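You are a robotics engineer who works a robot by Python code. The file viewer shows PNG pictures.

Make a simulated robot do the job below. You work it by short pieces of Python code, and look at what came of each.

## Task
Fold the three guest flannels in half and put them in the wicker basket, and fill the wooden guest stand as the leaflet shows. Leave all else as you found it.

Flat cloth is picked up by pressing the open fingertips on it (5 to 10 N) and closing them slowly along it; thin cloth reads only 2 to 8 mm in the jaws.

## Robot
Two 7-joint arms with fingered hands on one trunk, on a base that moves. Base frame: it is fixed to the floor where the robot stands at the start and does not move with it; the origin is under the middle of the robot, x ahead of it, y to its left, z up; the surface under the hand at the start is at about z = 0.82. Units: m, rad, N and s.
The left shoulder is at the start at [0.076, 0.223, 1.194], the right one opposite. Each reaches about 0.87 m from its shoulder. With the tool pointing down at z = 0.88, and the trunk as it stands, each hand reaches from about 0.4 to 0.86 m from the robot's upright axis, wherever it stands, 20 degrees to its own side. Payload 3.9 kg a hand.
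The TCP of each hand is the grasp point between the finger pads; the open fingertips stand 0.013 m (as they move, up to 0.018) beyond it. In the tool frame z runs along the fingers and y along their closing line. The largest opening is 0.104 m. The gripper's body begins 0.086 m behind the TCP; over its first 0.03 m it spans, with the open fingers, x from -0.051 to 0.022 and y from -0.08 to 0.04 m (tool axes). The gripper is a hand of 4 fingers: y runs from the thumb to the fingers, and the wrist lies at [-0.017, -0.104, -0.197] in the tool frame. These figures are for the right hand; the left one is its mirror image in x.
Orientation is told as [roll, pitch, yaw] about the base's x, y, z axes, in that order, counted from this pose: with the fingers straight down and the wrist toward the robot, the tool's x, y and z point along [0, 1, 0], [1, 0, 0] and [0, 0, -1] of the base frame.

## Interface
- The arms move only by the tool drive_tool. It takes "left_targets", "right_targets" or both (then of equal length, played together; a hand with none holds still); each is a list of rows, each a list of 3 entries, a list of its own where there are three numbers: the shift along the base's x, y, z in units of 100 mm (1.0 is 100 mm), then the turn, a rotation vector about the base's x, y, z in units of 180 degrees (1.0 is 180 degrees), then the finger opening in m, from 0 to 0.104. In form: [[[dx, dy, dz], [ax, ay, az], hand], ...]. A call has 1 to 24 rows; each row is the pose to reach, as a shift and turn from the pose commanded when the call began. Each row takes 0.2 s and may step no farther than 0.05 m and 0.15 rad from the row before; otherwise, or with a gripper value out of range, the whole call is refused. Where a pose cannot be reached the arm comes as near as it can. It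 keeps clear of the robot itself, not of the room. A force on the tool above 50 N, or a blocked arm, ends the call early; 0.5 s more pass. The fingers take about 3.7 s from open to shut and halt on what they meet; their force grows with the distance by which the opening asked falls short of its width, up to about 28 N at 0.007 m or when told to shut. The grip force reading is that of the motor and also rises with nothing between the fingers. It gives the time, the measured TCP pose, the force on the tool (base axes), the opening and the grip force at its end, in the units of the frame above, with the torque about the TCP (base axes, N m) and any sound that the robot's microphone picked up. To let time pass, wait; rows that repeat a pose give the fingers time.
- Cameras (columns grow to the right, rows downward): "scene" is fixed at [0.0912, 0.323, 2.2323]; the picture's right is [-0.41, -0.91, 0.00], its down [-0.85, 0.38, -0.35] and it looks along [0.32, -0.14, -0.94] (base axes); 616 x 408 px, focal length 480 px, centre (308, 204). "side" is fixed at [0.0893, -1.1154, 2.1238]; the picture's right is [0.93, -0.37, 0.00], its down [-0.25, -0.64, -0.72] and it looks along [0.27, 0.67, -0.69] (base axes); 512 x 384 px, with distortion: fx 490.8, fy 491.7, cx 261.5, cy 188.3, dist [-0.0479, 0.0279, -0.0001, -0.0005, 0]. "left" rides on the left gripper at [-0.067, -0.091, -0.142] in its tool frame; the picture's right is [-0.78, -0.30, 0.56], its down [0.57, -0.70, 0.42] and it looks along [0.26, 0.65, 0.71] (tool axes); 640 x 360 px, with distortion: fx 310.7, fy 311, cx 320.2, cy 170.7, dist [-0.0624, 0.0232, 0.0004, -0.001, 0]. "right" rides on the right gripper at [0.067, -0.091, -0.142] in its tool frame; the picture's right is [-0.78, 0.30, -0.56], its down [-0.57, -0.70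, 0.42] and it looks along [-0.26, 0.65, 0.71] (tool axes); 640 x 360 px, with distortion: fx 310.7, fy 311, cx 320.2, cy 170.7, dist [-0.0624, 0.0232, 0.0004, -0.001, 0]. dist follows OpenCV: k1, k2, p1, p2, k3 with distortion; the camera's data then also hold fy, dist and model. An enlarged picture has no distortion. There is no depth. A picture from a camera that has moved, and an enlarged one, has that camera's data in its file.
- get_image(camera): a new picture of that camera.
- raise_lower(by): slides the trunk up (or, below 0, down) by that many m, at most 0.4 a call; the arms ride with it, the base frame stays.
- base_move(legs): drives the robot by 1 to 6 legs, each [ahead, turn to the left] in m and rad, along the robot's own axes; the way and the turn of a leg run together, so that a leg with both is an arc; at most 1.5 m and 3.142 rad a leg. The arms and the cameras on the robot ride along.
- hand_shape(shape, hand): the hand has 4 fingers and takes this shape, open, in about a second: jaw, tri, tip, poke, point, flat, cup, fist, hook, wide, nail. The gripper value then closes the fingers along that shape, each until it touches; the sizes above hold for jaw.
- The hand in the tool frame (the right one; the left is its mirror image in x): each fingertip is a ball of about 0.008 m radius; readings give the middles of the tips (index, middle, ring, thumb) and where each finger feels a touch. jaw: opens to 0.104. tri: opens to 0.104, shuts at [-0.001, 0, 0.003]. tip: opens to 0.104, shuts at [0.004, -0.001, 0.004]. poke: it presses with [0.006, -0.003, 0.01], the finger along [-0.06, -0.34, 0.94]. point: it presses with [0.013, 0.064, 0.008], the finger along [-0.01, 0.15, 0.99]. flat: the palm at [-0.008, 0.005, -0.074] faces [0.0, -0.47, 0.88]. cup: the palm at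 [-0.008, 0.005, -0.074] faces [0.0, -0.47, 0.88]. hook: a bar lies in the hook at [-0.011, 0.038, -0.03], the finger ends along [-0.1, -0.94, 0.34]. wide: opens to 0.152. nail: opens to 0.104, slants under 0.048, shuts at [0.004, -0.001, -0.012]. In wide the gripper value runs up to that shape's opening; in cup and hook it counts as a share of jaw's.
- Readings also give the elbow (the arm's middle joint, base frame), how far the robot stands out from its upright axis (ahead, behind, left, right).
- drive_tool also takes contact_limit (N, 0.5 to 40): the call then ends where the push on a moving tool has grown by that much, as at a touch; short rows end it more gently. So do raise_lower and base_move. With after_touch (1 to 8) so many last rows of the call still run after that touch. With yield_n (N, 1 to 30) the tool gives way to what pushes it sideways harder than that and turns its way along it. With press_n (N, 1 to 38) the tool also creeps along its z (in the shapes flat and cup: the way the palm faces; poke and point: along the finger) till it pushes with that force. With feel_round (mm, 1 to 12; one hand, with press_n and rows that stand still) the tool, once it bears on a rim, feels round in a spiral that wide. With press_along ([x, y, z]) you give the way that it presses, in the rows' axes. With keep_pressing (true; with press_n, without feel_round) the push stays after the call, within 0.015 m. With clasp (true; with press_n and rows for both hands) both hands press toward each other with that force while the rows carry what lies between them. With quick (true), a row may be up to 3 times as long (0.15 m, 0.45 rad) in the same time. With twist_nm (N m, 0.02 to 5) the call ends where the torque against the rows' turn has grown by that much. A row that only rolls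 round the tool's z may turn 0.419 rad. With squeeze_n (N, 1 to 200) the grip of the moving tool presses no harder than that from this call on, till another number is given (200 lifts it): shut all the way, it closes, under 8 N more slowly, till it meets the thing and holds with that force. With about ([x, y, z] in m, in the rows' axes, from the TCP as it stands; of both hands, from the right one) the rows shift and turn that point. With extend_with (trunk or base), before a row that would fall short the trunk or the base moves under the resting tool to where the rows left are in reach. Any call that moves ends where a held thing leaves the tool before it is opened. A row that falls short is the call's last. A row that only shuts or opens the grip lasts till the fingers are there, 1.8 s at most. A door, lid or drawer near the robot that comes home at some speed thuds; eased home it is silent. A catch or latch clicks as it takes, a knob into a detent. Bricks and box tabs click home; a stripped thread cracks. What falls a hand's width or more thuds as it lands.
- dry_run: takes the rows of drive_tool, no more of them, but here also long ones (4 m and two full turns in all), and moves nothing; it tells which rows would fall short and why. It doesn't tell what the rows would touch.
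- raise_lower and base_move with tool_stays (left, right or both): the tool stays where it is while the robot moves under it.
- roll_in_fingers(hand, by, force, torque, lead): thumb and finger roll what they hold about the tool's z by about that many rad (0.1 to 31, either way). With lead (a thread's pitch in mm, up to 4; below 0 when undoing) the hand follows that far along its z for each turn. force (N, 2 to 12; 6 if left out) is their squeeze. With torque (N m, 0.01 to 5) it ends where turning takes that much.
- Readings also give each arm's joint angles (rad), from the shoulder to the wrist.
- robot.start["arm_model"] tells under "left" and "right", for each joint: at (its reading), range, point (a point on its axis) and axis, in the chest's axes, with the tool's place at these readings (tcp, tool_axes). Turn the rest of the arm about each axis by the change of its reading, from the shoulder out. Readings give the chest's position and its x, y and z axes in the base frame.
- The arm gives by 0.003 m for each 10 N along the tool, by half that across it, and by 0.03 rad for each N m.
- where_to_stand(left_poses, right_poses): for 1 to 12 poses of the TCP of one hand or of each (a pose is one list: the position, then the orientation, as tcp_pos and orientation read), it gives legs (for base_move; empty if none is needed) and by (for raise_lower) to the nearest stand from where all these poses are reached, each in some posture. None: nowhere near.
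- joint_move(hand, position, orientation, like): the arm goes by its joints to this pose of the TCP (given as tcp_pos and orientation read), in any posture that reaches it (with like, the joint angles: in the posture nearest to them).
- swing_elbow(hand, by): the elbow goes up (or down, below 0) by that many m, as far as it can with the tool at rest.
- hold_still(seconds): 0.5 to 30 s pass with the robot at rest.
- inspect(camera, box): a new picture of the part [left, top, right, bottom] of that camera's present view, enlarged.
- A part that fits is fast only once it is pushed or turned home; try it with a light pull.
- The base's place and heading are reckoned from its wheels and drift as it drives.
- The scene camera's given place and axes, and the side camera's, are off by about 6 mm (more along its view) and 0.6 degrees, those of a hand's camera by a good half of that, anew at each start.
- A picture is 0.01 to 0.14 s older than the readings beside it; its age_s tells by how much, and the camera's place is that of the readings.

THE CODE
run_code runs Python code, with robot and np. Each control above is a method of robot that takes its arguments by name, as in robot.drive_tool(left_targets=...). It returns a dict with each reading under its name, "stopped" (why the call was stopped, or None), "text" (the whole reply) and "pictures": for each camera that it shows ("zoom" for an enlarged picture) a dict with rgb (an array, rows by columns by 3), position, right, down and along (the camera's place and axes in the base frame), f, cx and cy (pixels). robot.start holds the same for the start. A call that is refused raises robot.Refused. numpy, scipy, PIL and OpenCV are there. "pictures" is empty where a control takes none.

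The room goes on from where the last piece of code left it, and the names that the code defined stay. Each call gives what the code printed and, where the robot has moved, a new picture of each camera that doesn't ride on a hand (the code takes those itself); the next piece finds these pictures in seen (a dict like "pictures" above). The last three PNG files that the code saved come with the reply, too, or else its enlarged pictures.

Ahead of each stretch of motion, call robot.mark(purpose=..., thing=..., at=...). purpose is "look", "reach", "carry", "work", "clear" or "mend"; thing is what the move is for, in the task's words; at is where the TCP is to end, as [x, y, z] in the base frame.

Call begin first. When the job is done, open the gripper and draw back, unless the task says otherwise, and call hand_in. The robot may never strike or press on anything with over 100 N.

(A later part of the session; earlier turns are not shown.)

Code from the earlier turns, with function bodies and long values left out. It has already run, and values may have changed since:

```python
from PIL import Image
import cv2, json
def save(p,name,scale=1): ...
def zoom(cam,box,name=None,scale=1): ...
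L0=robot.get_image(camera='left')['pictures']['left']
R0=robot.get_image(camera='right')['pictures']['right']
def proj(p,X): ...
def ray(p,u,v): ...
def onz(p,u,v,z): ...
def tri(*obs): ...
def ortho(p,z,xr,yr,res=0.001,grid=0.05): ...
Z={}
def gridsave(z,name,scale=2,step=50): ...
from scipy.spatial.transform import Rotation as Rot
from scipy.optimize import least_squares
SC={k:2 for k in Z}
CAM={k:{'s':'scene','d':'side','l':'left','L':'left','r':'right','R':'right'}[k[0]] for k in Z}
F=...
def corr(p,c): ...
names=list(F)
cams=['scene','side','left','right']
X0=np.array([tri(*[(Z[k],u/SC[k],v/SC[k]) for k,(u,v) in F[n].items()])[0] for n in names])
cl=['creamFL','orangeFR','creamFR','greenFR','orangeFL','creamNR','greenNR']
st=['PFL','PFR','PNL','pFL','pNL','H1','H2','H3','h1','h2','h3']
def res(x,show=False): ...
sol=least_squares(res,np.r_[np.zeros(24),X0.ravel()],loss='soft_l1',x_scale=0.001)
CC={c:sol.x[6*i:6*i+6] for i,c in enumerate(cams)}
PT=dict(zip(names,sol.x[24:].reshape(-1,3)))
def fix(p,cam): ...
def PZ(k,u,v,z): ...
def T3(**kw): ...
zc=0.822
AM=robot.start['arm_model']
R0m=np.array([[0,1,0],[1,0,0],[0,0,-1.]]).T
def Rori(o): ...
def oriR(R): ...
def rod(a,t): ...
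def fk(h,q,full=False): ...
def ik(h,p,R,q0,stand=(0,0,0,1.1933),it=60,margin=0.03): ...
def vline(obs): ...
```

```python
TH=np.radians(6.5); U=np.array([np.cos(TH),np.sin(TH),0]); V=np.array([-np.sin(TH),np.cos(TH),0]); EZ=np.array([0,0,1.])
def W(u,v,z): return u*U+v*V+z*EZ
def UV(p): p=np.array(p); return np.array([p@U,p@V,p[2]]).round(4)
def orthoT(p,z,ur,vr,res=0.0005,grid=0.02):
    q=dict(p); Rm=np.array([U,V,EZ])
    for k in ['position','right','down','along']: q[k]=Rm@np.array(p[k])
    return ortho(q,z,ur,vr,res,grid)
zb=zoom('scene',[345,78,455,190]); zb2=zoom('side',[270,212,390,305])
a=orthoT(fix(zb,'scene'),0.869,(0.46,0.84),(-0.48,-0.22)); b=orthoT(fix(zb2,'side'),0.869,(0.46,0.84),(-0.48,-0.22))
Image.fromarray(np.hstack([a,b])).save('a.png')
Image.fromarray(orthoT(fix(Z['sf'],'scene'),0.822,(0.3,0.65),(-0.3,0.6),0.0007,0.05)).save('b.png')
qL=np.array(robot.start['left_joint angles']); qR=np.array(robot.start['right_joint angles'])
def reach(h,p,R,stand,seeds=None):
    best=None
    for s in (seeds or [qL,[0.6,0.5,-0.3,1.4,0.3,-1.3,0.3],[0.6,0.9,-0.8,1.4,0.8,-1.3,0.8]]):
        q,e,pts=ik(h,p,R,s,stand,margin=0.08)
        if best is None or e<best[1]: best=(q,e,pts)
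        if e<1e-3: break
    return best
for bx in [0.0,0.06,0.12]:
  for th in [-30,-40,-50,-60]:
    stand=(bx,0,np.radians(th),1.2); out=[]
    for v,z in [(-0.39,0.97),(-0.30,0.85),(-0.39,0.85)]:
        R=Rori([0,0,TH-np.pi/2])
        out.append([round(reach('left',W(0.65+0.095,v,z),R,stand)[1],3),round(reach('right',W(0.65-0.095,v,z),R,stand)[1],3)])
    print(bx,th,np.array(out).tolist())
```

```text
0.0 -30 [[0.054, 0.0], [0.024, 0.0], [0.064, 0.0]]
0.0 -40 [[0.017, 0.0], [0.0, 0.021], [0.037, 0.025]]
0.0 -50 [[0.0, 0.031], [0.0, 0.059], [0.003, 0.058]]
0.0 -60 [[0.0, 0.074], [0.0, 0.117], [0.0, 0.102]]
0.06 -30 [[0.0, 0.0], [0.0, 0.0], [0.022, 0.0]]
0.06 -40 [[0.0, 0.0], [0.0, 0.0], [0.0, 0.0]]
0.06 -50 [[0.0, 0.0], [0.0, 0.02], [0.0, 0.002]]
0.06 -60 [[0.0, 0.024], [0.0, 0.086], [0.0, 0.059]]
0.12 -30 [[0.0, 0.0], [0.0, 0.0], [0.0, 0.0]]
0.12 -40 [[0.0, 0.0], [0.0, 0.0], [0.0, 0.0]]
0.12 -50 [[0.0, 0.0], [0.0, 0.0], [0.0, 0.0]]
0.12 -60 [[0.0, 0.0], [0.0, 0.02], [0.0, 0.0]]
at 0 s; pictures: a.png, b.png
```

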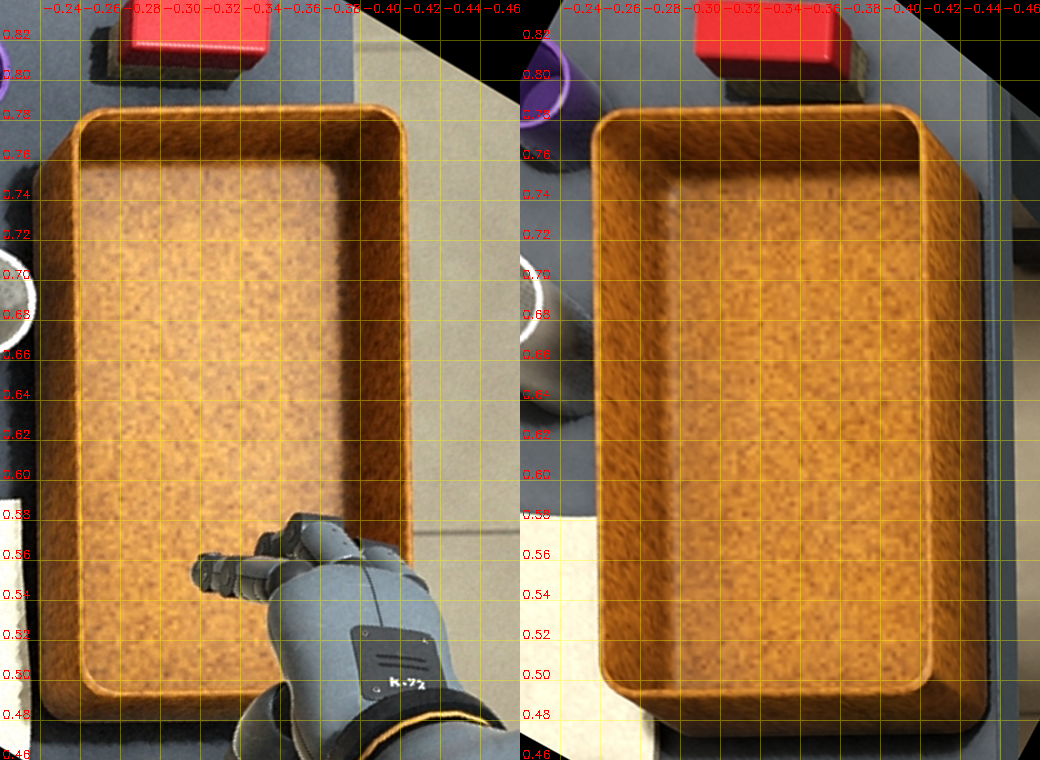

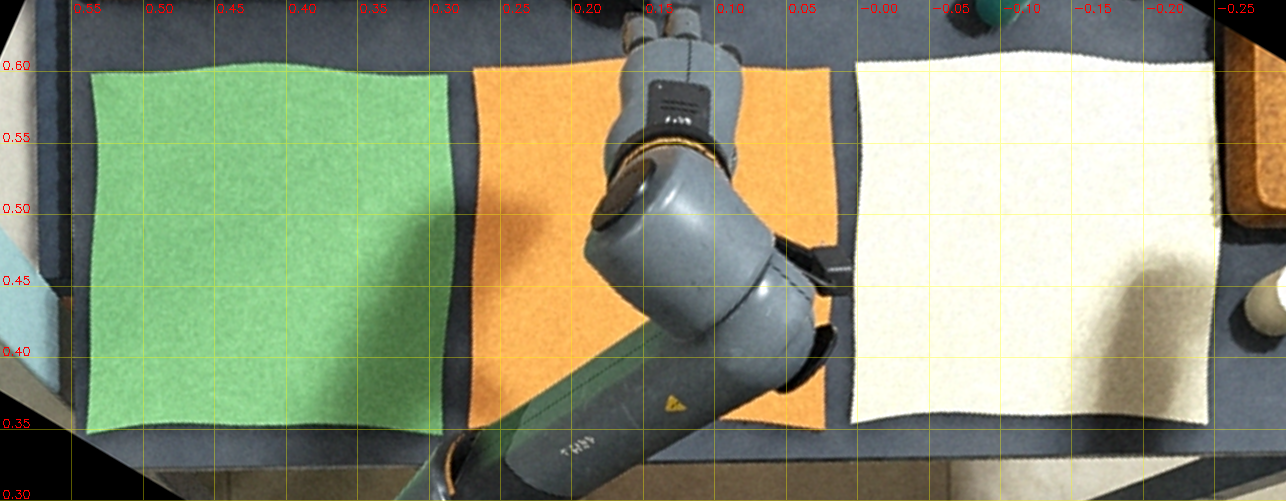

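```python
FL={'cream':(0.484,-0.123),'orange':(0.481,0.144),'green':(0.477,0.41)}
for n,(u,v) in FL.items():
  for bx in [0.05,0.09]:
    for cz in [1.2,1.3]:
      s=''
      for th in {'cream':[-35,-20,-5],'orange':[0,15,30],'green':[20,35,50]}[n]:
        stand=(bx,0,np.radians(th),cz); out=[]
        for z in [0.83,1.02]:
            R=Rori([0,0,TH])
            a=reach('left',W(u,v+0.095,z),R,stand); b=reach('right',W(u,v-0.095,z),R,stand)
            out+= [round(a[1],3),round(b[1],3)]
        s+=f' | {th}: {np.array(out).tolist()}'
      print(n,bx,cz,s)
import inspect as insp
def rows_to(cur_p,cur_R,poses):
    return [[list(map(float,(np.array(p)-cur_p)*10)),list(map(float,Rot.from_matrix(R@cur_R.T).as_rotvec()/np.pi)),float(g)] for p,R,g in poses]
S=robot.start
def rel(p,R,stand):
    bx,by,th,cz=stand; Rb=rod([0,0,1],th); return Rb.T@(np.array(p)-[bx,by,cz-1.1933]),Rb.T@R
def dry(lp,rp,stand):
    kw={}
    for h,ps in(('left',lp),('right',rp)):
        if ps: kw[h+'_targets']=rows_to(np.array(S[h+'_tcp_pos']),Rori(S[h+'_orientation']),[(*rel(p,R,stand),0.05) for p,R in ps])
    return robot.dry_run(**kw)
R=Rori([0,0,TH]); u,v=FL['cream']
r=dry([(W(u,v+0.095,z),R) for z in(0.95,0.83,1.0)],[(W(u,v-0.095,z),R) for z in(0.95,0.83,1.0)],(0.06,0,np.radians(-10),1.25)); print(r)
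```

```text
cream 0.05 1.2  | -35: [0.0, 0.0, 0.052, 0.0] | -20: [0.0, 0.0, 0.009, 0.0] | -5: [0.0, 0.0, 0.008, 0.0]
cream 0.05 1.3  | -35: [0.0, 0.0, 0.03, 0.0] | -20: [0.0, 0.0, 0.0, 0.0] | -5: [0.0, 0.0, 0.0, 0.0]
cream 0.09 1.2  | -35: [0.0, 0.0, 0.07, 0.0] | -20: [0.0, 0.0, 0.025, 0.0] | -5: [0.0, 0.0, 0.009, 0.01]
cream 0.09 1.3  | -35: [0.0, 0.0, 0.045, 0.0] | -20: [0.0, 0.0, 0.002, 0.0] | -5: [0.0, 0.0, 0.0, 0.0]
orange 0.05 1.2  | 0: [0.0, 0.0, 0.04, 0.0] | 15: [0.0, 0.0, 0.011, 0.0] | 30: [0.0, 0.0, 0.0, 0.01]
orange 0.05 1.3  | 0: [0.0, 0.0, 0.018, 0.0] | 15: [0.0, 0.0, 0.0, 0.0] | 30: [0.0, 0.0, 0.0, 0.0]
orange 0.09 1.2  | 0: [0.006, 0.0, 0.073, 0.0] | 15: [0.0, 0.0, 0.026, 0.014] | 30: [0.0, 0.0, 0.0, 0.012]
orange 0.09 1.3  | 0: [0.0, 0.0, 0.048, 0.0] | 15: [0.0, 0.0, 0.0, 0.0] | 30: [0.0, 0.0, 0.0, 0.0]
green 0.05 1.2  | 20: [0.0, 0.0, 0.0, 0.0] | 35: [0.0, 0.0, 0.0, 0.0] | 50: [0.0, 0.0, 0.0, 0.0]
green 0.05 1.3  | 20: [0.0, 0.0, 0.0, 0.0] | 35: [0.0, 0.0, 0.0, 0.0] | 50: [0.0, 0.0, 0.0, 0.0]
green 0.09 1.2  | 20: [0.0, 0.0, 0.0, 0.0] | 35: [0.0, 0.0, 0.0, 0.0] | 50: [0.0, 0.0, 0.0, 0.0]
green 0.09 1.3  | 20: [0.0, 0.0, 0.0, 0.0] | 35: [0.0, 0.0, 0.0, 0.0] | 50: [0.0, 0.0, 0.0, 0.0]
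{'stopped': None, 'text': 'every row is in reach\nleft fingertips at the last pose, as now bent (base frame): [[0.473, 0.106, 0.94], [0.467, 0.128, 0.939], [0.46, 0.151, 0.943], [0.355, 0.083, 0.942]]\nright fingertips at the last pose, as now bent (base frame): [[0.52, -0.054, 0.94], [0.527, -0.075, 0.939], [0.533, -0.099, 0.943], [0.409, -0.099, 0.942]]', 'every row is in reach': '', 'left fingertips at the last pose, as now bent (base frame)': [[0.473, 0.106, 0.94], [0.467, 0.128, 0.939], [0.46, 0.151, 0.943], [0.355, 0.083, 0.942]], 'right fingertips at the last pose, as now bent (base frame)': [[0.52, -0.054, 0.94], [0.527, -0.075, 0.939], [0.533, -0.099, 0.943], [0.409, -0.099, 0.942]], 'pictures': {}}
at 0 s; pictures: scene, side
```

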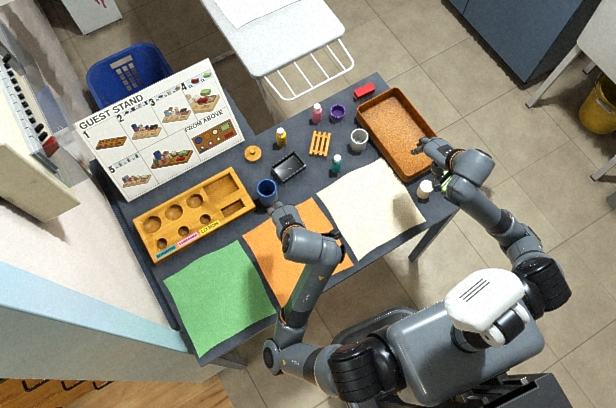

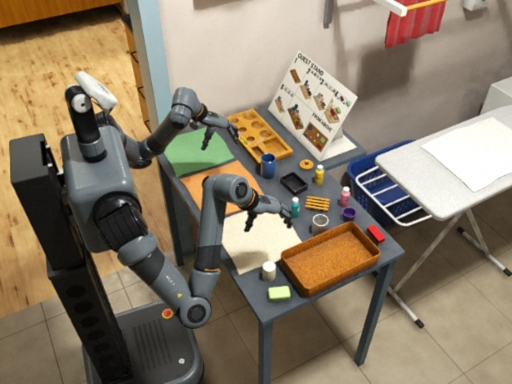

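```python
def pair(c,yaw,half=0.095,pitch=0.0,roll=0.0):
    Rz=rod([0,0,1],yaw); d=Rz@np.array([0,1,0.])
    return (c+half*d,Rori([-roll,pitch,yaw])),(c-half*d,Rori([roll,pitch,yaw]))
for stand in [(0.09,0,-35,1.25),(0.09,0,-42,1.25),(0.09,0,-38,1.3),(0.12,0,-38,1.3),(0.12,0,-45,1.28)]:
  for pitch in [0,-0.25]:
    st_=(stand[0],stand[1],np.radians(stand[2]),stand[3])
    seq=[pair(W(0.50,-0.23,1.03),np.radians(stand[2]))]+[pair(W(0.64,v,z),TH-np.pi/2,pitch=pitch) for v,z in[(-0.27,1.03),(-0.28,0.96),(-0.34,0.92),(-0.39,0.86)]]
    r=dry([s[0] for s in seq],[s[1] for s in seq],st_); print(stand,pitch,r['text'].split('left fingertips')[0][:600])
```

```text
(0.09, 0, -35, 1.25) 0 every row is in reach

(0.09, 0, -35, 1.25) -0.25 every row is in reach

(0.09, 0, -42, 1.25) 0 right hand would fall short: row 2 (row 2: the arm would meet the other arm; short by 0.011 m and 0.07 rad; another posture of the arm reaches the last pose; with extend_with the robot looks for a place from which the rows are in reach)

(0.09, 0, -42, 1.25) -0.25 every row is in reach

(0.09, 0, -38, 1.3) 0 every row is in reach

(0.09, 0, -38, 1.3) -0.25 right hand would fall short: row 2, 3 (row 2: the arm would meet the robot's body; short by 0.042 m and 0.297 rad; another posture of the arm reaches the last pose; with extend_with the robot looks for a place from which the rows are in reach)

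(0.12, 0, -38, 1.3) 0 right hand would fall short: row 2, 3 (row 2: the arm would meet the robot's body; short by 0.057 m and 0.401 rad; another posture of the arm reaches the last pose; with extend_with the robot looks for a place from which the rows are in reach)

(0.12, 0, -38, 1.3) -0.25 right hand would fall short: row 2, 3 (row 2: the arm would meet the robot's body; short by 0.05 m and 0.367 rad; another posture of the arm reaches the last pose; with extend_with the robot looks for a place from which the rows are in reach)

(0.12, 0, -45, 1.28) 0 left hand would fall short: row 1 (row 1: the arm would meet the robot's body; short by 0.042 m and 0.0 rad; another posture of the arm reaches the last pose; with extend_with the robot looks for a place from which the rows are in reach)

(0.12, 0, -45, 1.28) -0.25 left hand would fall short: row 1 (row 1: the arm would meet the robot's body; short by 0.042 m and 0.0 rad; another posture of the arm reaches the last pose; with extend_with the robot looks for a place from which the rows are in reach)
at 0 s; pictures: scene, side
```

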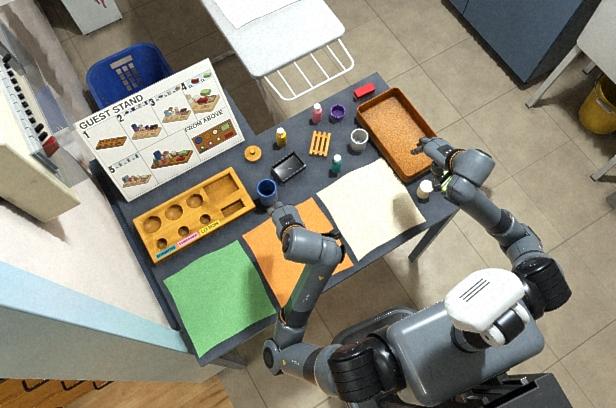

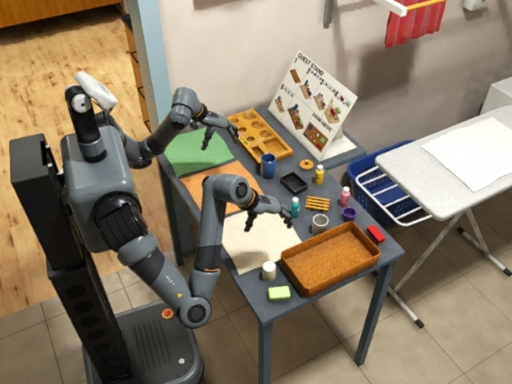

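```python
u,v=FL['cream']
def short(r): 
    t=r['text'].split('left fingertips')[0]; return t.replace('; with extend_with the robot looks for a place from which the rows are in reach','').replace('\n',' ')[:420]
for stand in [(0.05,0,-28,1.25),(0.08,0,-25,1.25),(0.08,0,-32,1.25),(0.06,0,-35,1.22),(0.11,0,-28,1.27),(0.08,0,-40,1.22)]:
    st_=(stand[0],stand[1],np.radians(stand[2]),stand[3]); YB=TH-np.pi/2
    pre=[pair(W(u,v,0.93),TH),pair(W(u,v,0.83),TH),pair(W(u,v,0.93),TH),pair(W(u+0.03,v-0.03,1.01),TH-0.4),pair(W(0.58,-0.22,1.02),TH-1.0)]
    for nm,seq in [('opt1',[pair(W(0.64,v_,z),YB,pitch=p) for v_,z,p in[(-0.27,0.99,0),(-0.34,0.93,0),(-0.39,0.87,0)]]),
                   ('opt2',[pair(W(0.64,v_,z),YB,pitch=p) for v_,z,p in[(-0.36,1.02,-0.2),(-0.45,0.98,-0.35),(-0.36,0.91,-0.35),(-0.29,0.865,-0.35)]])]:
        s=pre+seq; r=dry([a[0] for a in s],[a[1] for a in s],st_); print(stand,nm,short(r))
```

```text
(0.05, 0, -28, 1.25) opt1 left hand would fall short: row 8 (row 8: the arm is stretched; short by 0.059 m and 0.0 rad; no clear posture reaches the last pose from here; it does with the base 0.1 m ahead and 0.0 to the left) 
(0.05, 0, -28, 1.25) opt2 left hand would fall short: row 7, 8 (row 7: the arm is stretched; short by 0.036 m and 0.052 rad; another posture of the arm reaches the last pose) 
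(0.08, 0, -25, 1.25) opt1 left hand would fall short: row 1, 8 (row 1: joint 4, 6 at its end (1 is at the shoulder); short by 0.182 m and 0.506 rad; the last pose is in reach with the trunk moved by -0.1 m) 
(0.08, 0, -25, 1.25) opt2 left hand would fall short: row 1, 7 (row 1: joint 4, 6 at its end (1 is at the shoulder); short by 0.182 m and 0.506 rad; another posture of the arm reaches the last pose) 
(0.08, 0, -32, 1.25) opt1 left hand would fall short: row 1, 2, 3, 4 (row 1: joint 4, 6 at its end (1 is at the shoulder); short by 0.201 m and 0.646 rad; another posture of the arm reaches the last pose) 
(0.08, 0, -32, 1.25) opt2 left hand would fall short: row 1, 2, 3, 4 (row 1: joint 4, 6 at its end (1 is at the shoulder); short by 0.201 m and 0.646 rad; another posture of the arm reaches the last pose) 
(0.06, 0, -35, 1.22) opt1 left hand would fall short: row 1, 2, 3, 4 (row 1: joint 4, 6 at its end (1 is at the shoulder); short by 0.187 m and 0.698 rad; another posture of the arm reaches the last pose) right hand would fall short: row 4 (row 4: the arm would meet the other arm; short by 0.012 m and 0.052 rad; another posture of the arm reaches the last pose) 
(0.06, 0, -35, 1.22) opt2 left hand would fall short: row 1, 2, 3, 4 (row 1: joint 4, 6 at its end (1 is at the shoulder); short by 0.187 m and 0.698 rad; another posture of the arm reaches the last pose) right hand would fall short: row 4 (row 4: the arm would meet the other arm; short by 0.012 m and 0.052 rad; another posture of the arm reaches the last pose) 
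(0.11, 0, -28, 1.27) opt1 left hand would fall short: row 1, 2, 3, 4 (row 1: joint 4, 6 at its end (1 is at the shoulder); short by 0.221 m and 0.559 rad; another posture of the arm reaches the last pose) right hand would fall short: row 6, 7 (row 6: the arm would meet the robot's body; short by 0.047 m and 0.506 rad; another posture of the arm reaches the last pose) 
(0.11, 0, -28, 1.27) opt2 left hand would fall short: row 1, 2, 3, 4 (row 1: joint 4, 6 at its end (1 is at the shoulder); short by 0.221 m and 0.559 rad; another posture of the arm reaches the last pose) right hand would fall short: row 6 (row 6: the arm would meet the robot's body; short by 0.05 m and 0.314 rad; another posture of the arm reaches the last pose) 
(0.08, 0, -40, 1.22) opt1 left hand would fall short: row 1, 2, 3, 4, 5 (row 1: joint 4, 6 at its end (1 is at the shoulder); short by 0.221 m and 0.785 rad; another posture of the arm reaches the last pose) right hand would fall short: row 4, 5 (row 4: the arm would meet the other arm; short by 0.065 m and 0.314 rad; another posture of the arm reaches the last pose) 
(0.08, 0, -40, 1.22) opt2 left hand would fall short: row 1, 2, 3, 4, 5 (row 1: joint 4, 6 at its end (1 is at the shoulder); short by 0.221 m and 0.785 rad; another posture of the arm reaches the last pose) right hand would fall short: row 4, 5 (row 4: the arm would meet the other arm; short by 0.065 m and 0.314 rad; another posture of the arm reaches the last pose)
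at 0 s; pictures: scene, side
```

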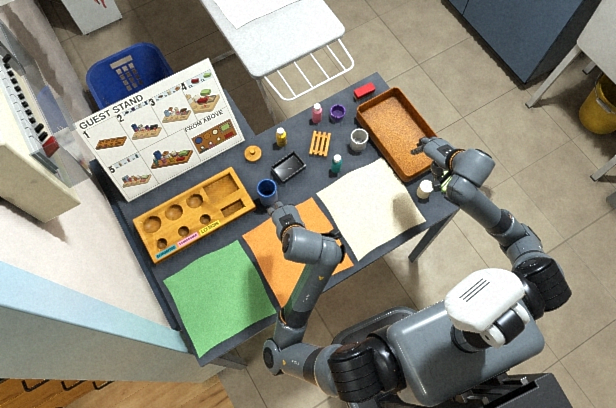

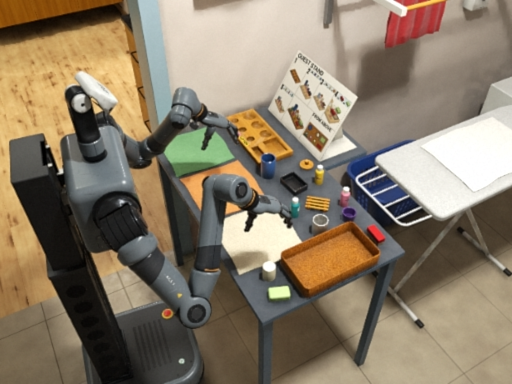

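```python
u,v=FL['cream']
for cz in [1.1933,1.25]:
    s=[pair(W(u+0.02,v+0.05,0.93),TH*0.7,half=0.13),pair(W(u,v,0.87),TH),pair(W(u,v,0.83),TH),pair(W(u,v,0.93),TH),pair(W(u+0.03,v,1.0),TH-0.2)]
    r=dry([a[0] for a in s],[a[1] for a in s],(0,0,0,cz)); print(cz,short(r))
for stand in [(0.08,-0.02,-30,1.2),(0.10,-0.03,-35,1.2),(0.10,-0.03,-30,1.25),(0.08,0,-38,1.2),(0.1,0.05,-40,1.2),(0.12,0.1,-45,1.22)]:
    st_=(stand[0],stand[1],np.radians(stand[2]),stand[3]); YB=TH-np.pi/2
    Rb=rod([0,0,1],st_[2]); c0=Rb@W(u+0.03,v,1.0)+[st_[0],st_[1],0]
    c1=Rb@W(u+0.02,v+0.05,0.93)+[st_[0],st_[1],st_[3]-1.1933]
    pre=[pair(c1,st_[2]+TH*0.7,half=0.13),pair(c0,st_[2]+TH-0.2)]
    for nm,seq in [('opt1',[pair(W(0.64,v_,z),YB,pitch=p) for v_,z,p in[(-0.27,0.99,0),(-0.34,0.93,0),(-0.39,0.87,0)]]),
                   ('opt2',[pair(W(0.64,v_,z),YB,pitch=p) for v_,z,p in[(-0.45,1.0,-0.35),(-0.36,0.91,-0.35),(-0.29,0.865,-0.35)]])]:
        s=pre+seq; r=dry([a[0] for a in s],[a[1] for a in s],st_); print(stand,UV(c0),nm,short(r))
```

```text
1.1933 every row is in reach 
1.25 every row is in reach 
(0.08, -0.02, -30, 1.2) [ 0.4609 -0.3924  1.    ] opt1 every row is in reach 
(0.08, -0.02, -30, 1.2) [ 0.4609 -0.3924  1.    ] opt2 right hand would fall short: row 5 (row 5: the arm would meet the robot's body; short by 0.052 m and 0.0 rad; the last pose is in reach with the trunk moved by 0.05 m) 
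(0.1, -0.03, -35, 1.2) [ 0.4465 -0.4367  1.    ] opt1 every row is in reach 
(0.1, -0.03, -35, 1.2) [ 0.4465 -0.4367  1.    ] opt2 right hand would fall short: row 4, 5 (row 4: the arm would meet the robot's body; short by 0.02 m and 0.0 rad; the last pose is in reach with the trunk moved by 0.05 m) 
(0.1, -0.03, -30, 1.25) [ 0.4796 -0.4046  1.    ] opt1 every row is in reach 
(0.1, -0.03, -30, 1.25) [ 0.4796 -0.4046  1.    ] opt2 right hand would fall short: row 5 (row 5: the arm would meet the robot's body; short by 0.021 m and 0.0 rad; another posture of the arm reaches the last pose) 
(0.08, 0, -38, 1.2) [ 0.4088 -0.4224  1.    ] opt1 every row is in reach 
(0.08, 0, -38, 1.2) [ 0.4088 -0.4224  1.    ] opt2 every row is in reach 
(0.1, 0.05, -40, 1.2) [ 0.4197 -0.3863  1.    ] opt1 every row is in reach 
(0.1, 0.05, -40, 1.2) [ 0.4197 -0.3863  1.    ] opt2 every row is in reach 
(0.12, 0.1, -45, 1.22) [ 0.407  -0.3647  1.    ] opt1 every row is in reach 
(0.12, 0.1, -45, 1.22) [ 0.407  -0.3647  1.    ] opt2 every row is in reach
at 0 s; pictures: scene, side
```

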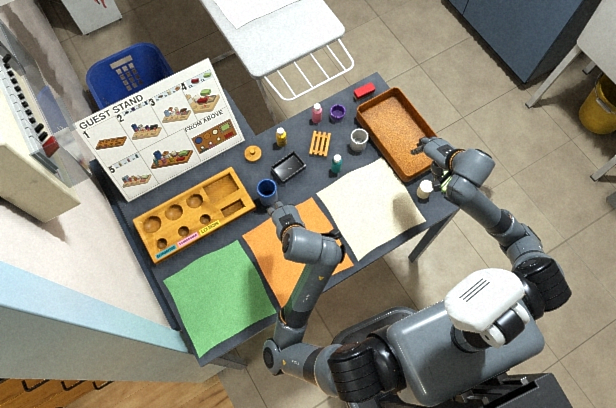

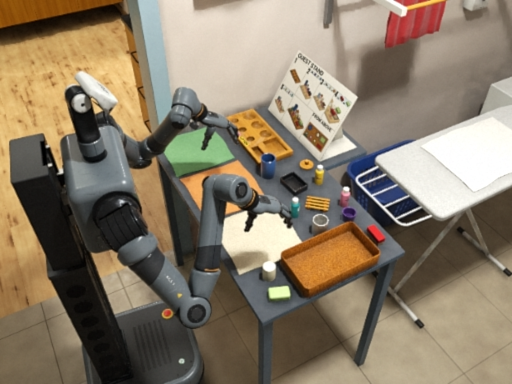

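```python
from scipy.spatial.transform import Slerp
S=robot.start; GC={'left':0.104,'right':0.104}
def cur(h): return np.array(S[h+'_tcp_pos'],float),Rori(S[h+'_orientation'])
def upd(r):
    global S
    S={**S,**{k:v for k,v in r.items() if k not in('pictures',)}}; return r
def show(r=None,hands=('left','right')):
    r=r or S
    print('t',r.get('time'),'stopped',r.get('stopped'),'base',r.get('robot x, y, heading'),'chest',r.get('chest position'))
    for h in hands:
        print(h,'uv',UV(r[h+'_tcp_pos']),'xyz',r[h+'_tcp_pos'],'ori',r[h+'_orientation'],'F',r[h+'_contact_force'],'gap',r[h+'_finger_gap'],'gf',r[h+'_gripper_force'],'elb',r[h+'_elbow'],'q',r[h+'_joint angles'])
    known=('time','left_','right_','trunk travel','robot x','stands out','chest ','at ')
    for l in r.get('text','').split('\n'):
        if l and (not l.startswith(known) or 'touch' in l): print('  >',l)
def densify(wps,rnd=0.35,n=40):
    # wps: list of (p,R); returns function samples with rounded corners, parameter shared by index
    R0_=wps[0][1]; P=np.array([w[0] for w in wps],float); k=len(wps)-1
    t=np.linspace(0,k,k*n+1); Pd=np.stack([np.interp(t,np.arange(k+1),P[:,i]) for i in range(3)],1)
    Q=Slerp(np.arange(k+1),Rot.from_matrix([w[1] for w in wps]))(t).as_quat()
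    for i in range(1,len(Q)):
        if Q[i]@Q[i-1]<0: Q[i]*=-1
    return t,Pd,Q
def plan(paths,step=0.04,rot=0.12,blend=0.03,ease=True,nmin=1):
    D={h:densify([cur(h)]+[(w[0],w[1]) for w in ws]) for h,ws in paths.items()}
    ds=0
    for h,(t,P,Q) in D.items():
        a=2*np.arccos(np.clip(np.abs((Q[1:]*Q[:-1]).sum(1)),0,1))
        ds=np.maximum(ds,np.maximum(np.linalg.norm(np.diff(P,axis=0),axis=1)/step,a/rot))
    s=np.r_[0,np.cumsum(ds+1e-9)]; L=s[-1]; ss=np.linspace(0,L,600); w=int(min(blend/step/max(L,1e-6)*600,150))
    N=max(nmin,int(np.ceil(L+(1.5 if ease and L>1 else 0))))
    if ease and N>2:
        vel=np.ones(N); vel[0]=0.55; vel[-1]=0.35
        if N>4: vel[-2]=0.7; vel[1]=0.9
    else: vel=np.ones(N)
    f=np.cumsum(vel)/vel.sum(); out={}
    for h,(t,P,Q) in D.items():
        A=np.stack([np.interp(ss,s,c) for c in np.c_[P,Q,t].T],1)
        if w>1:
            pad=np.r_[2*A[0]-A[w:0:-1],A,2*A[-1]-A[-2:-w-2:-1]]; ker=np.ones(2*w+1)/(2*w+1)
            A=np.stack([np.convolve(pad[:,i],ker,'valid') for i in range(8)],1)
        B=np.stack([np.interp(f*L,ss,A[:,i]) for i in range(8)],1)
        gs=[w_[2] if len(w_)>2 else None for w_ in paths[h]]; g=GC[h]; gl=[]
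        for x in gs: g=g if x is None else x; gl.append(g)
        out[h]=[(b[:3],Rot.from_quat(b[3:7]/np.linalg.norm(b[3:7])).as_matrix(),gl[min(len(gl)-1,max(0,int(np.ceil(b[7]-1e-6))-1))]) for b in B]
    return out
def go(left=None,right=None,step=0.04,rot=0.12,blend=0.03,ease=True,nmin=1,hold=0,dry_=False,check=True,**kw):
    paths={h:w for h,w in(('left',left),('right',right)) if w}
    pl=plan(paths,step,rot,blend,ease,nmin)
    for h in pl: pl[h]+= [pl[h][-1]]*hold
    N=len(next(iter(pl.values())))
    if dry_ or check:
        idx=sorted(set(np.linspace(0,N-1,min(N,24)).round().astype(int)))
        d=robot.dry_run(**{h+'_targets':rows_to(*cur(h),[pl[h][i] for i in idx]) for h in pl})
        if dry_: print('N',N,short(d)); return d
        if 'every row is in reach' not in d['text']: raise RuntimeError('not moved: '+short(d))
    nch=int(np.ceil(N/24)); cuts=np.linspace(0,N,nch+1).round().astype(int)
    for a,b in zip(cuts[:-1],cuts[1:]):
        r=upd(robot.drive_tool(**{h+'_targets':rows_to(*cur(h),pl[h][a:b]) for h in pl},**kw))
        for h in pl: GC[h]=pl[h][b-1][2]
        if r['stopped']: break
    return r
def still(hands,gs,**kw):
    r=upd(robot.drive_tool(**{h+'_targets':[[[0,0,0],[0,0,0],float(g)] for g in gs] for h in hands},**kw))
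    for h in hands: GC[h]=float(gs[-1])
    return r
TOE=np.radians(8); HALF=0.085
def pair2(c,yaw,half=HALF,pitch=0.0,toe=TOE,g=None):
    Rz=rod([0,0,1],yaw); d=Rz@np.array([0,1,0.]); Rp=Rz@rod([0,1,0],pitch)
    return (c+half*d,Rp@rod([0,0,1],-toe)@R0m,g),(c-half*d,Rp@rod([0,0,1],toe)@R0m,g)
def go2(seq,**kw): return go([a[0] for a in seq],[a[1] for a in seq],**kw)
u,v=0.4813,-0.1275
seq=[pair2(W(u+0.005,v+0.03,0.945),TH*0.8,half=0.115,g=0.045),pair2(W(u,v,0.905),TH,g=0.045),pair2(W(u,v,0.85),TH,g=0.045)]
go2(seq,dry_=True)
robot.mark(purpose='reach',thing='cream guest flannel',at=[float(x) for x in seq[-1][1][0]])
r=go2(seq,step=0.03); show()
print(S['left_fingertips'],S['right_fingertips'])
P=r['pictures']; print(P.keys())
Image.fromarray(np.vstack([P['left']['rgb'],P['right']['rgb']]).astype(np.uint8)).resize((1280,1440),Image.LANCZOS).save('a.png')
zoom('side',[200,170,330,300],'b.png',2);zoom('scene',[310,140,450,270],'c.png',2)
```

```text
N 9 every row is in reach 
t 3.0 stopped None base [0.0012, -0.003, 0.004] chest [0.0001, -0.0001, 1.1936]
left uv [ 0.481  -0.0423  0.8502] xyz [0.4827, 0.0124, 0.8502] ori [0.003, 0.0, -0.028] F [-0.3, 0.4, 0.1] gap 0.0445 gf 0.1 elb [0.18, 0.293, 0.932] q [0.304, 0.344, -0.901, 2.025, -0.093, -1.564, 1.0]
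right uv [ 0.4809 -0.2125  0.8494] xyz [0.5019, -0.1567, 0.8494] ori [-0.004, -0.002, 0.25] F [0.0, 0.2, 0.3] gap 0.0449 gf 0.1 elb [0.112, -0.356, 0.938] q [0.051, 0.525, -0.473, 2.175, 0.234, -1.333, 0.452]
  > left joints allow a turn about the tool's z of: [4.363, -0.524]
  > right joints allow a turn about the tool's z of: [0.349, -4.014]
[[-0.01, 0.0299, 0.0037], [0.0109, 0.0297, 0.0027], [0.032, 0.0309, -0.0007], [-0.0006, -0.0313, 0.0024]] [[0.01, 0.0294, 0.0044], [-0.0111, 0.0301, 0.0042], [-0.032, 0.0312, 0.0012], [-0.0001, -0.0311, 0.0028]]
dict_keys([])
Traceback (most recent call last):
  File "code17", line 79, in <module>
    Image.fromarray(np.vstack([P['left']['rgb'],P['right']['rgb']]).astype(np.uint8)).resize((1280,1440),Image.LANCZOS).save('a.png')
                               ~^^^^^^^^
KeyError: 'left'
at 3 s; pictures: scene, side
```

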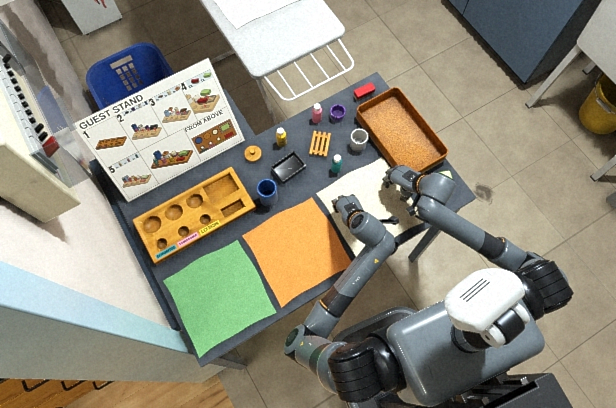

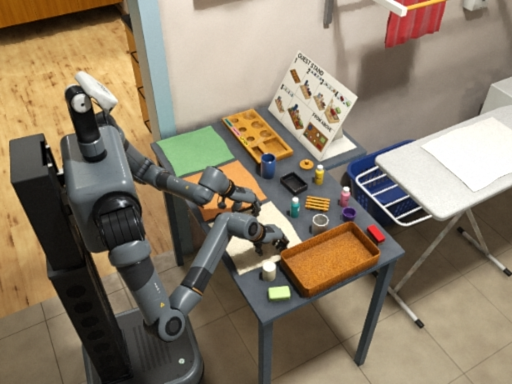

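```python
def img(c): return robot.get_image(camera=c)['pictures'][c]
def tips(h):
    p,R=cur(h); return np.array([p+R@np.array(t) for t in S[h+'_fingertips']])
def draw(z,cam,pts,scale,name=None,col=(255,0,0),rad=None,fixit=True):
    im=cv2.resize(z['rgb'].astype(np.uint8),None,fx=scale,fy=scale,interpolation=cv2.INTER_CUBIC); q=fix(z,cam) if fixit else z
    if len(pts):
      for X,(a,b) in zip(pts,proj(q,pts)*scale):
        r_=3 if rad is None else int(rad*q['f']*scale/((X-q['position'])@q['along']))
        cv2.circle(im,(int(round(a)),int(round(b))),r_,col,1,cv2.LINE_AA)
    if name: Image.fromarray(im).save(name)
    return im
def hands(name='a.png',s=1.5):
    a,b=img('left'),img('right'); Image.fromarray(np.vstack([a['rgb'],b['rgb']]).astype(np.uint8)).resize((int(640*s),int(720*s)),Image.LANCZOS).save(name); return a,b
hands()
T=np.vstack([tips('left'),tips('right')])
draw(zoom('side',[205,185,305,275]),'side',T,2.5,'b.png',rad=0.008); draw(zoom('scene',[320,150,440,250]),'scene',T,2,'c.png',rad=0.008);
```

```text
at 3 s; pictures: a.png, b.png, c.png
```

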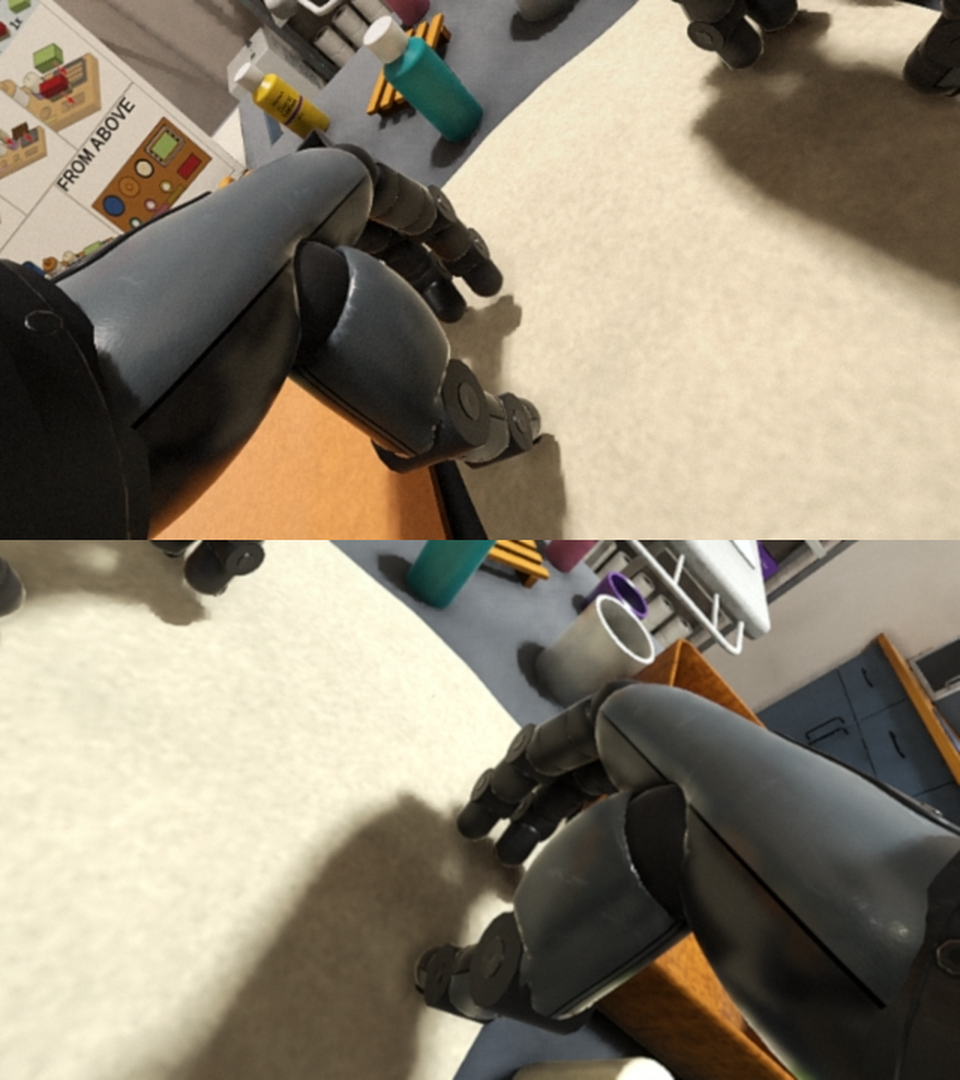

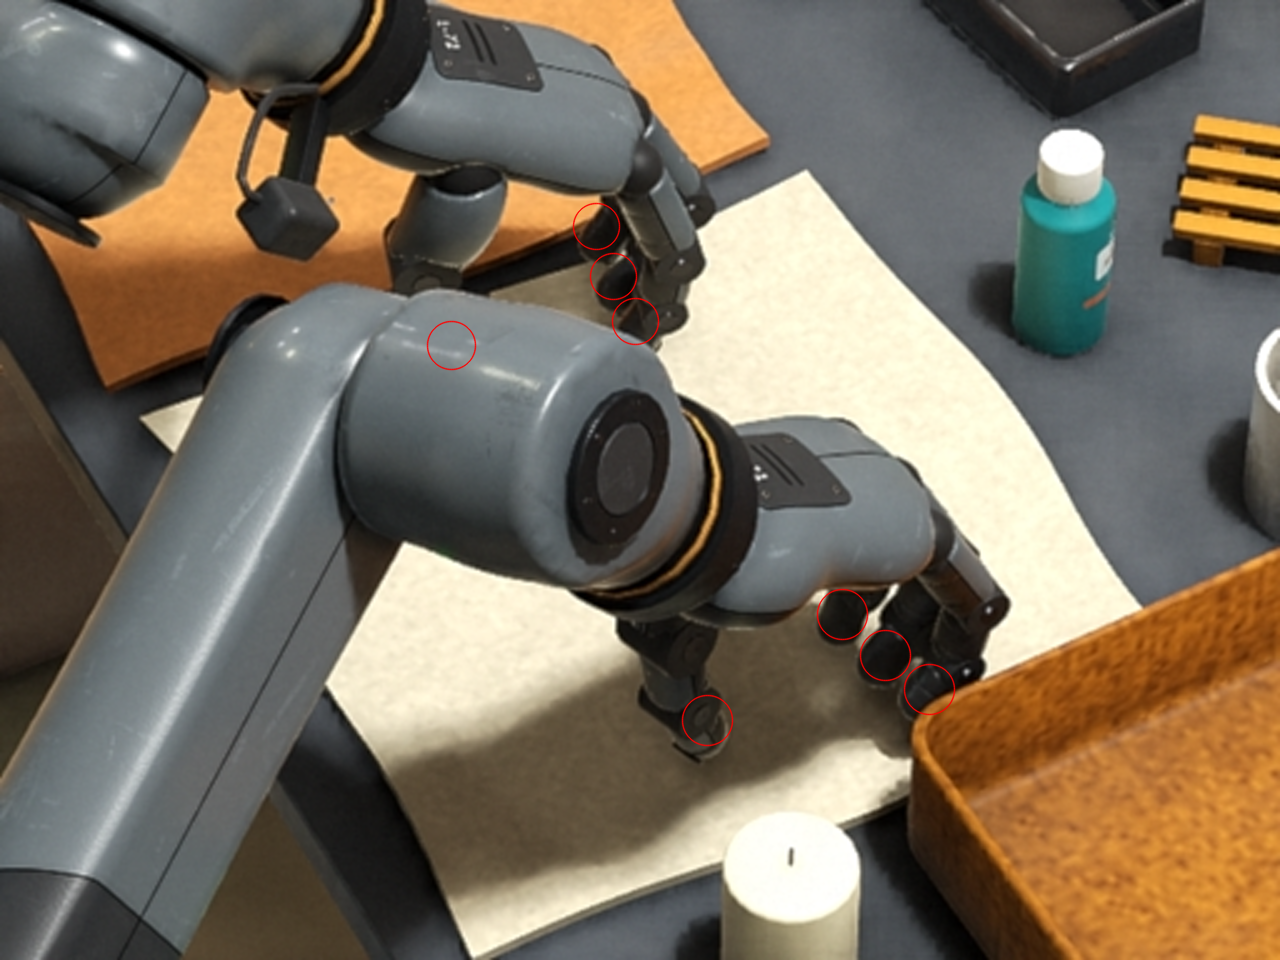

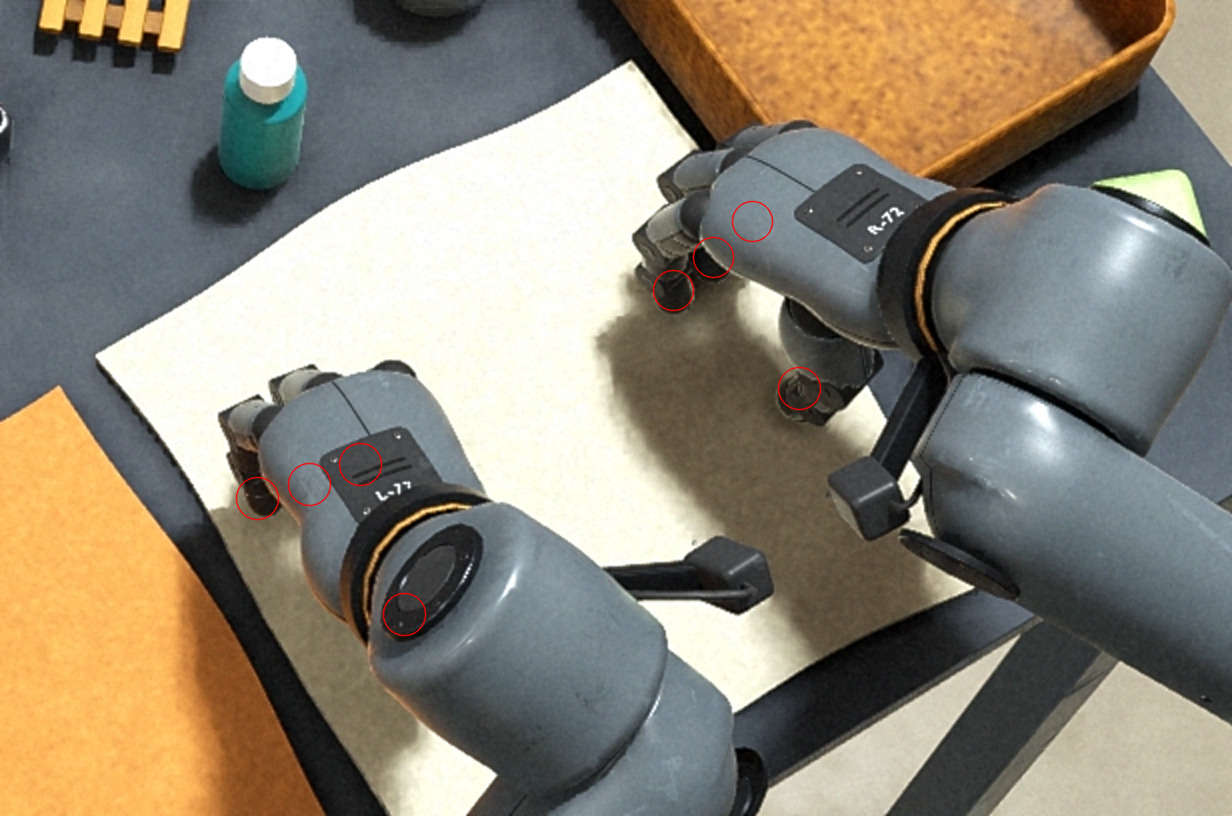

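```python
robot.mark(purpose='work',thing='cream guest flannel',at=[0.502,-0.157,0.833])
B=('left','right')
r=still(B,[0.045]*8,press_n=7); show()
if min(S['left_contact_force'][2],S['right_contact_force'][2])>4:
    r=still(B,list(np.linspace(0.041,0,12))+[0,0],press_n=7); show()
print(S['left_fingertips'],S['right_fingertips'])
hands()
zoom('side',[205,185,305,275],'b.png',2.5); zoom('scene',[310,145,440,265],'c.png',2);
```

```text
t 5.0 stopped None base [0.0012, -0.003, 0.004] chest [-0.0015, 0.0001, 1.1938]
left uv [ 0.4805 -0.0424  0.8326] xyz [0.4822, 0.0123, 0.8326] ori [0.002, -0.004, -0.028] F [-0.2, 0.5, 7.3] gap 0.0442 gf 0.0 elb [0.175, 0.2941, 0.931] q [0.284, 0.349, -0.915, 1.99, -0.112, -1.513, 1.014]
right uv [ 0.481  -0.2121  0.8337] xyz [0.5019, -0.1563, 0.8337] ori [-0.006, -0.005, 0.249] F [-0.1, -0.8, 6.9] gap 0.0456 gf 0.0 elb [0.1069, -0.3539, 0.9372] q [0.035, 0.52, -0.489, 2.14, 0.211, -1.285, 0.45]
  > left joints allow a turn about the tool's z of: [4.363, -0.524]
  > right joints allow a turn about the tool's z of: [0.349, -4.014]
t 6.4 stopped stopped in row 2 (right hand): the held thing left the tool; the commanded pose is now the measured one base [0.0012, -0.003, 0.004] chest [-0.0003, -0.0001, 1.1936]
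left uv [ 0.4824 -0.0428  0.8323] xyz [0.4841, 0.0121, 0.8323] ori [0.0, -0.01, -0.03] F [1.5, -0.4, 1.9] gap 0.0258 gf 6.1 elb [0.174, 0.295, 0.931] q [0.283, 0.351, -0.916, 1.99, -0.119, -1.504, 1.018]
right uv [ 0.4828 -0.2108  0.8344] xyz [0.5036, -0.1548, 0.8344] ori [0.002, -0.011, 0.251] F [0.0, 0.2, 4.6] gap 0.0377 gf 0.0 elb [0.1069, -0.3539, 0.9372] q [0.035, 0.518, -0.485, 2.14, 0.216, -1.278, 0.449]
  > left joints allow a turn about the tool's z of: [4.363, -0.524]
  > right joints allow a turn about the tool's z of: [0.349, -4.014]
  > stopped in row 2 (right hand): the held thing left the tool; the commanded pose is now the measured one
[[-0.0079, 0.0176, 0.0027], [0.0115, 0.0212, 0.0033], [0.0315, 0.0163, -0.0002], [0.0006, -0.0149, 0.0012]] [[0.0098, 0.0309, 0.005], [-0.0108, 0.0267, 0.0041], [-0.0315, 0.0263, 0.0008], [0.0005, -0.0292, 0.0027]]
at 6 s; pictures: scene, side, a.png, b.png, c.png
```

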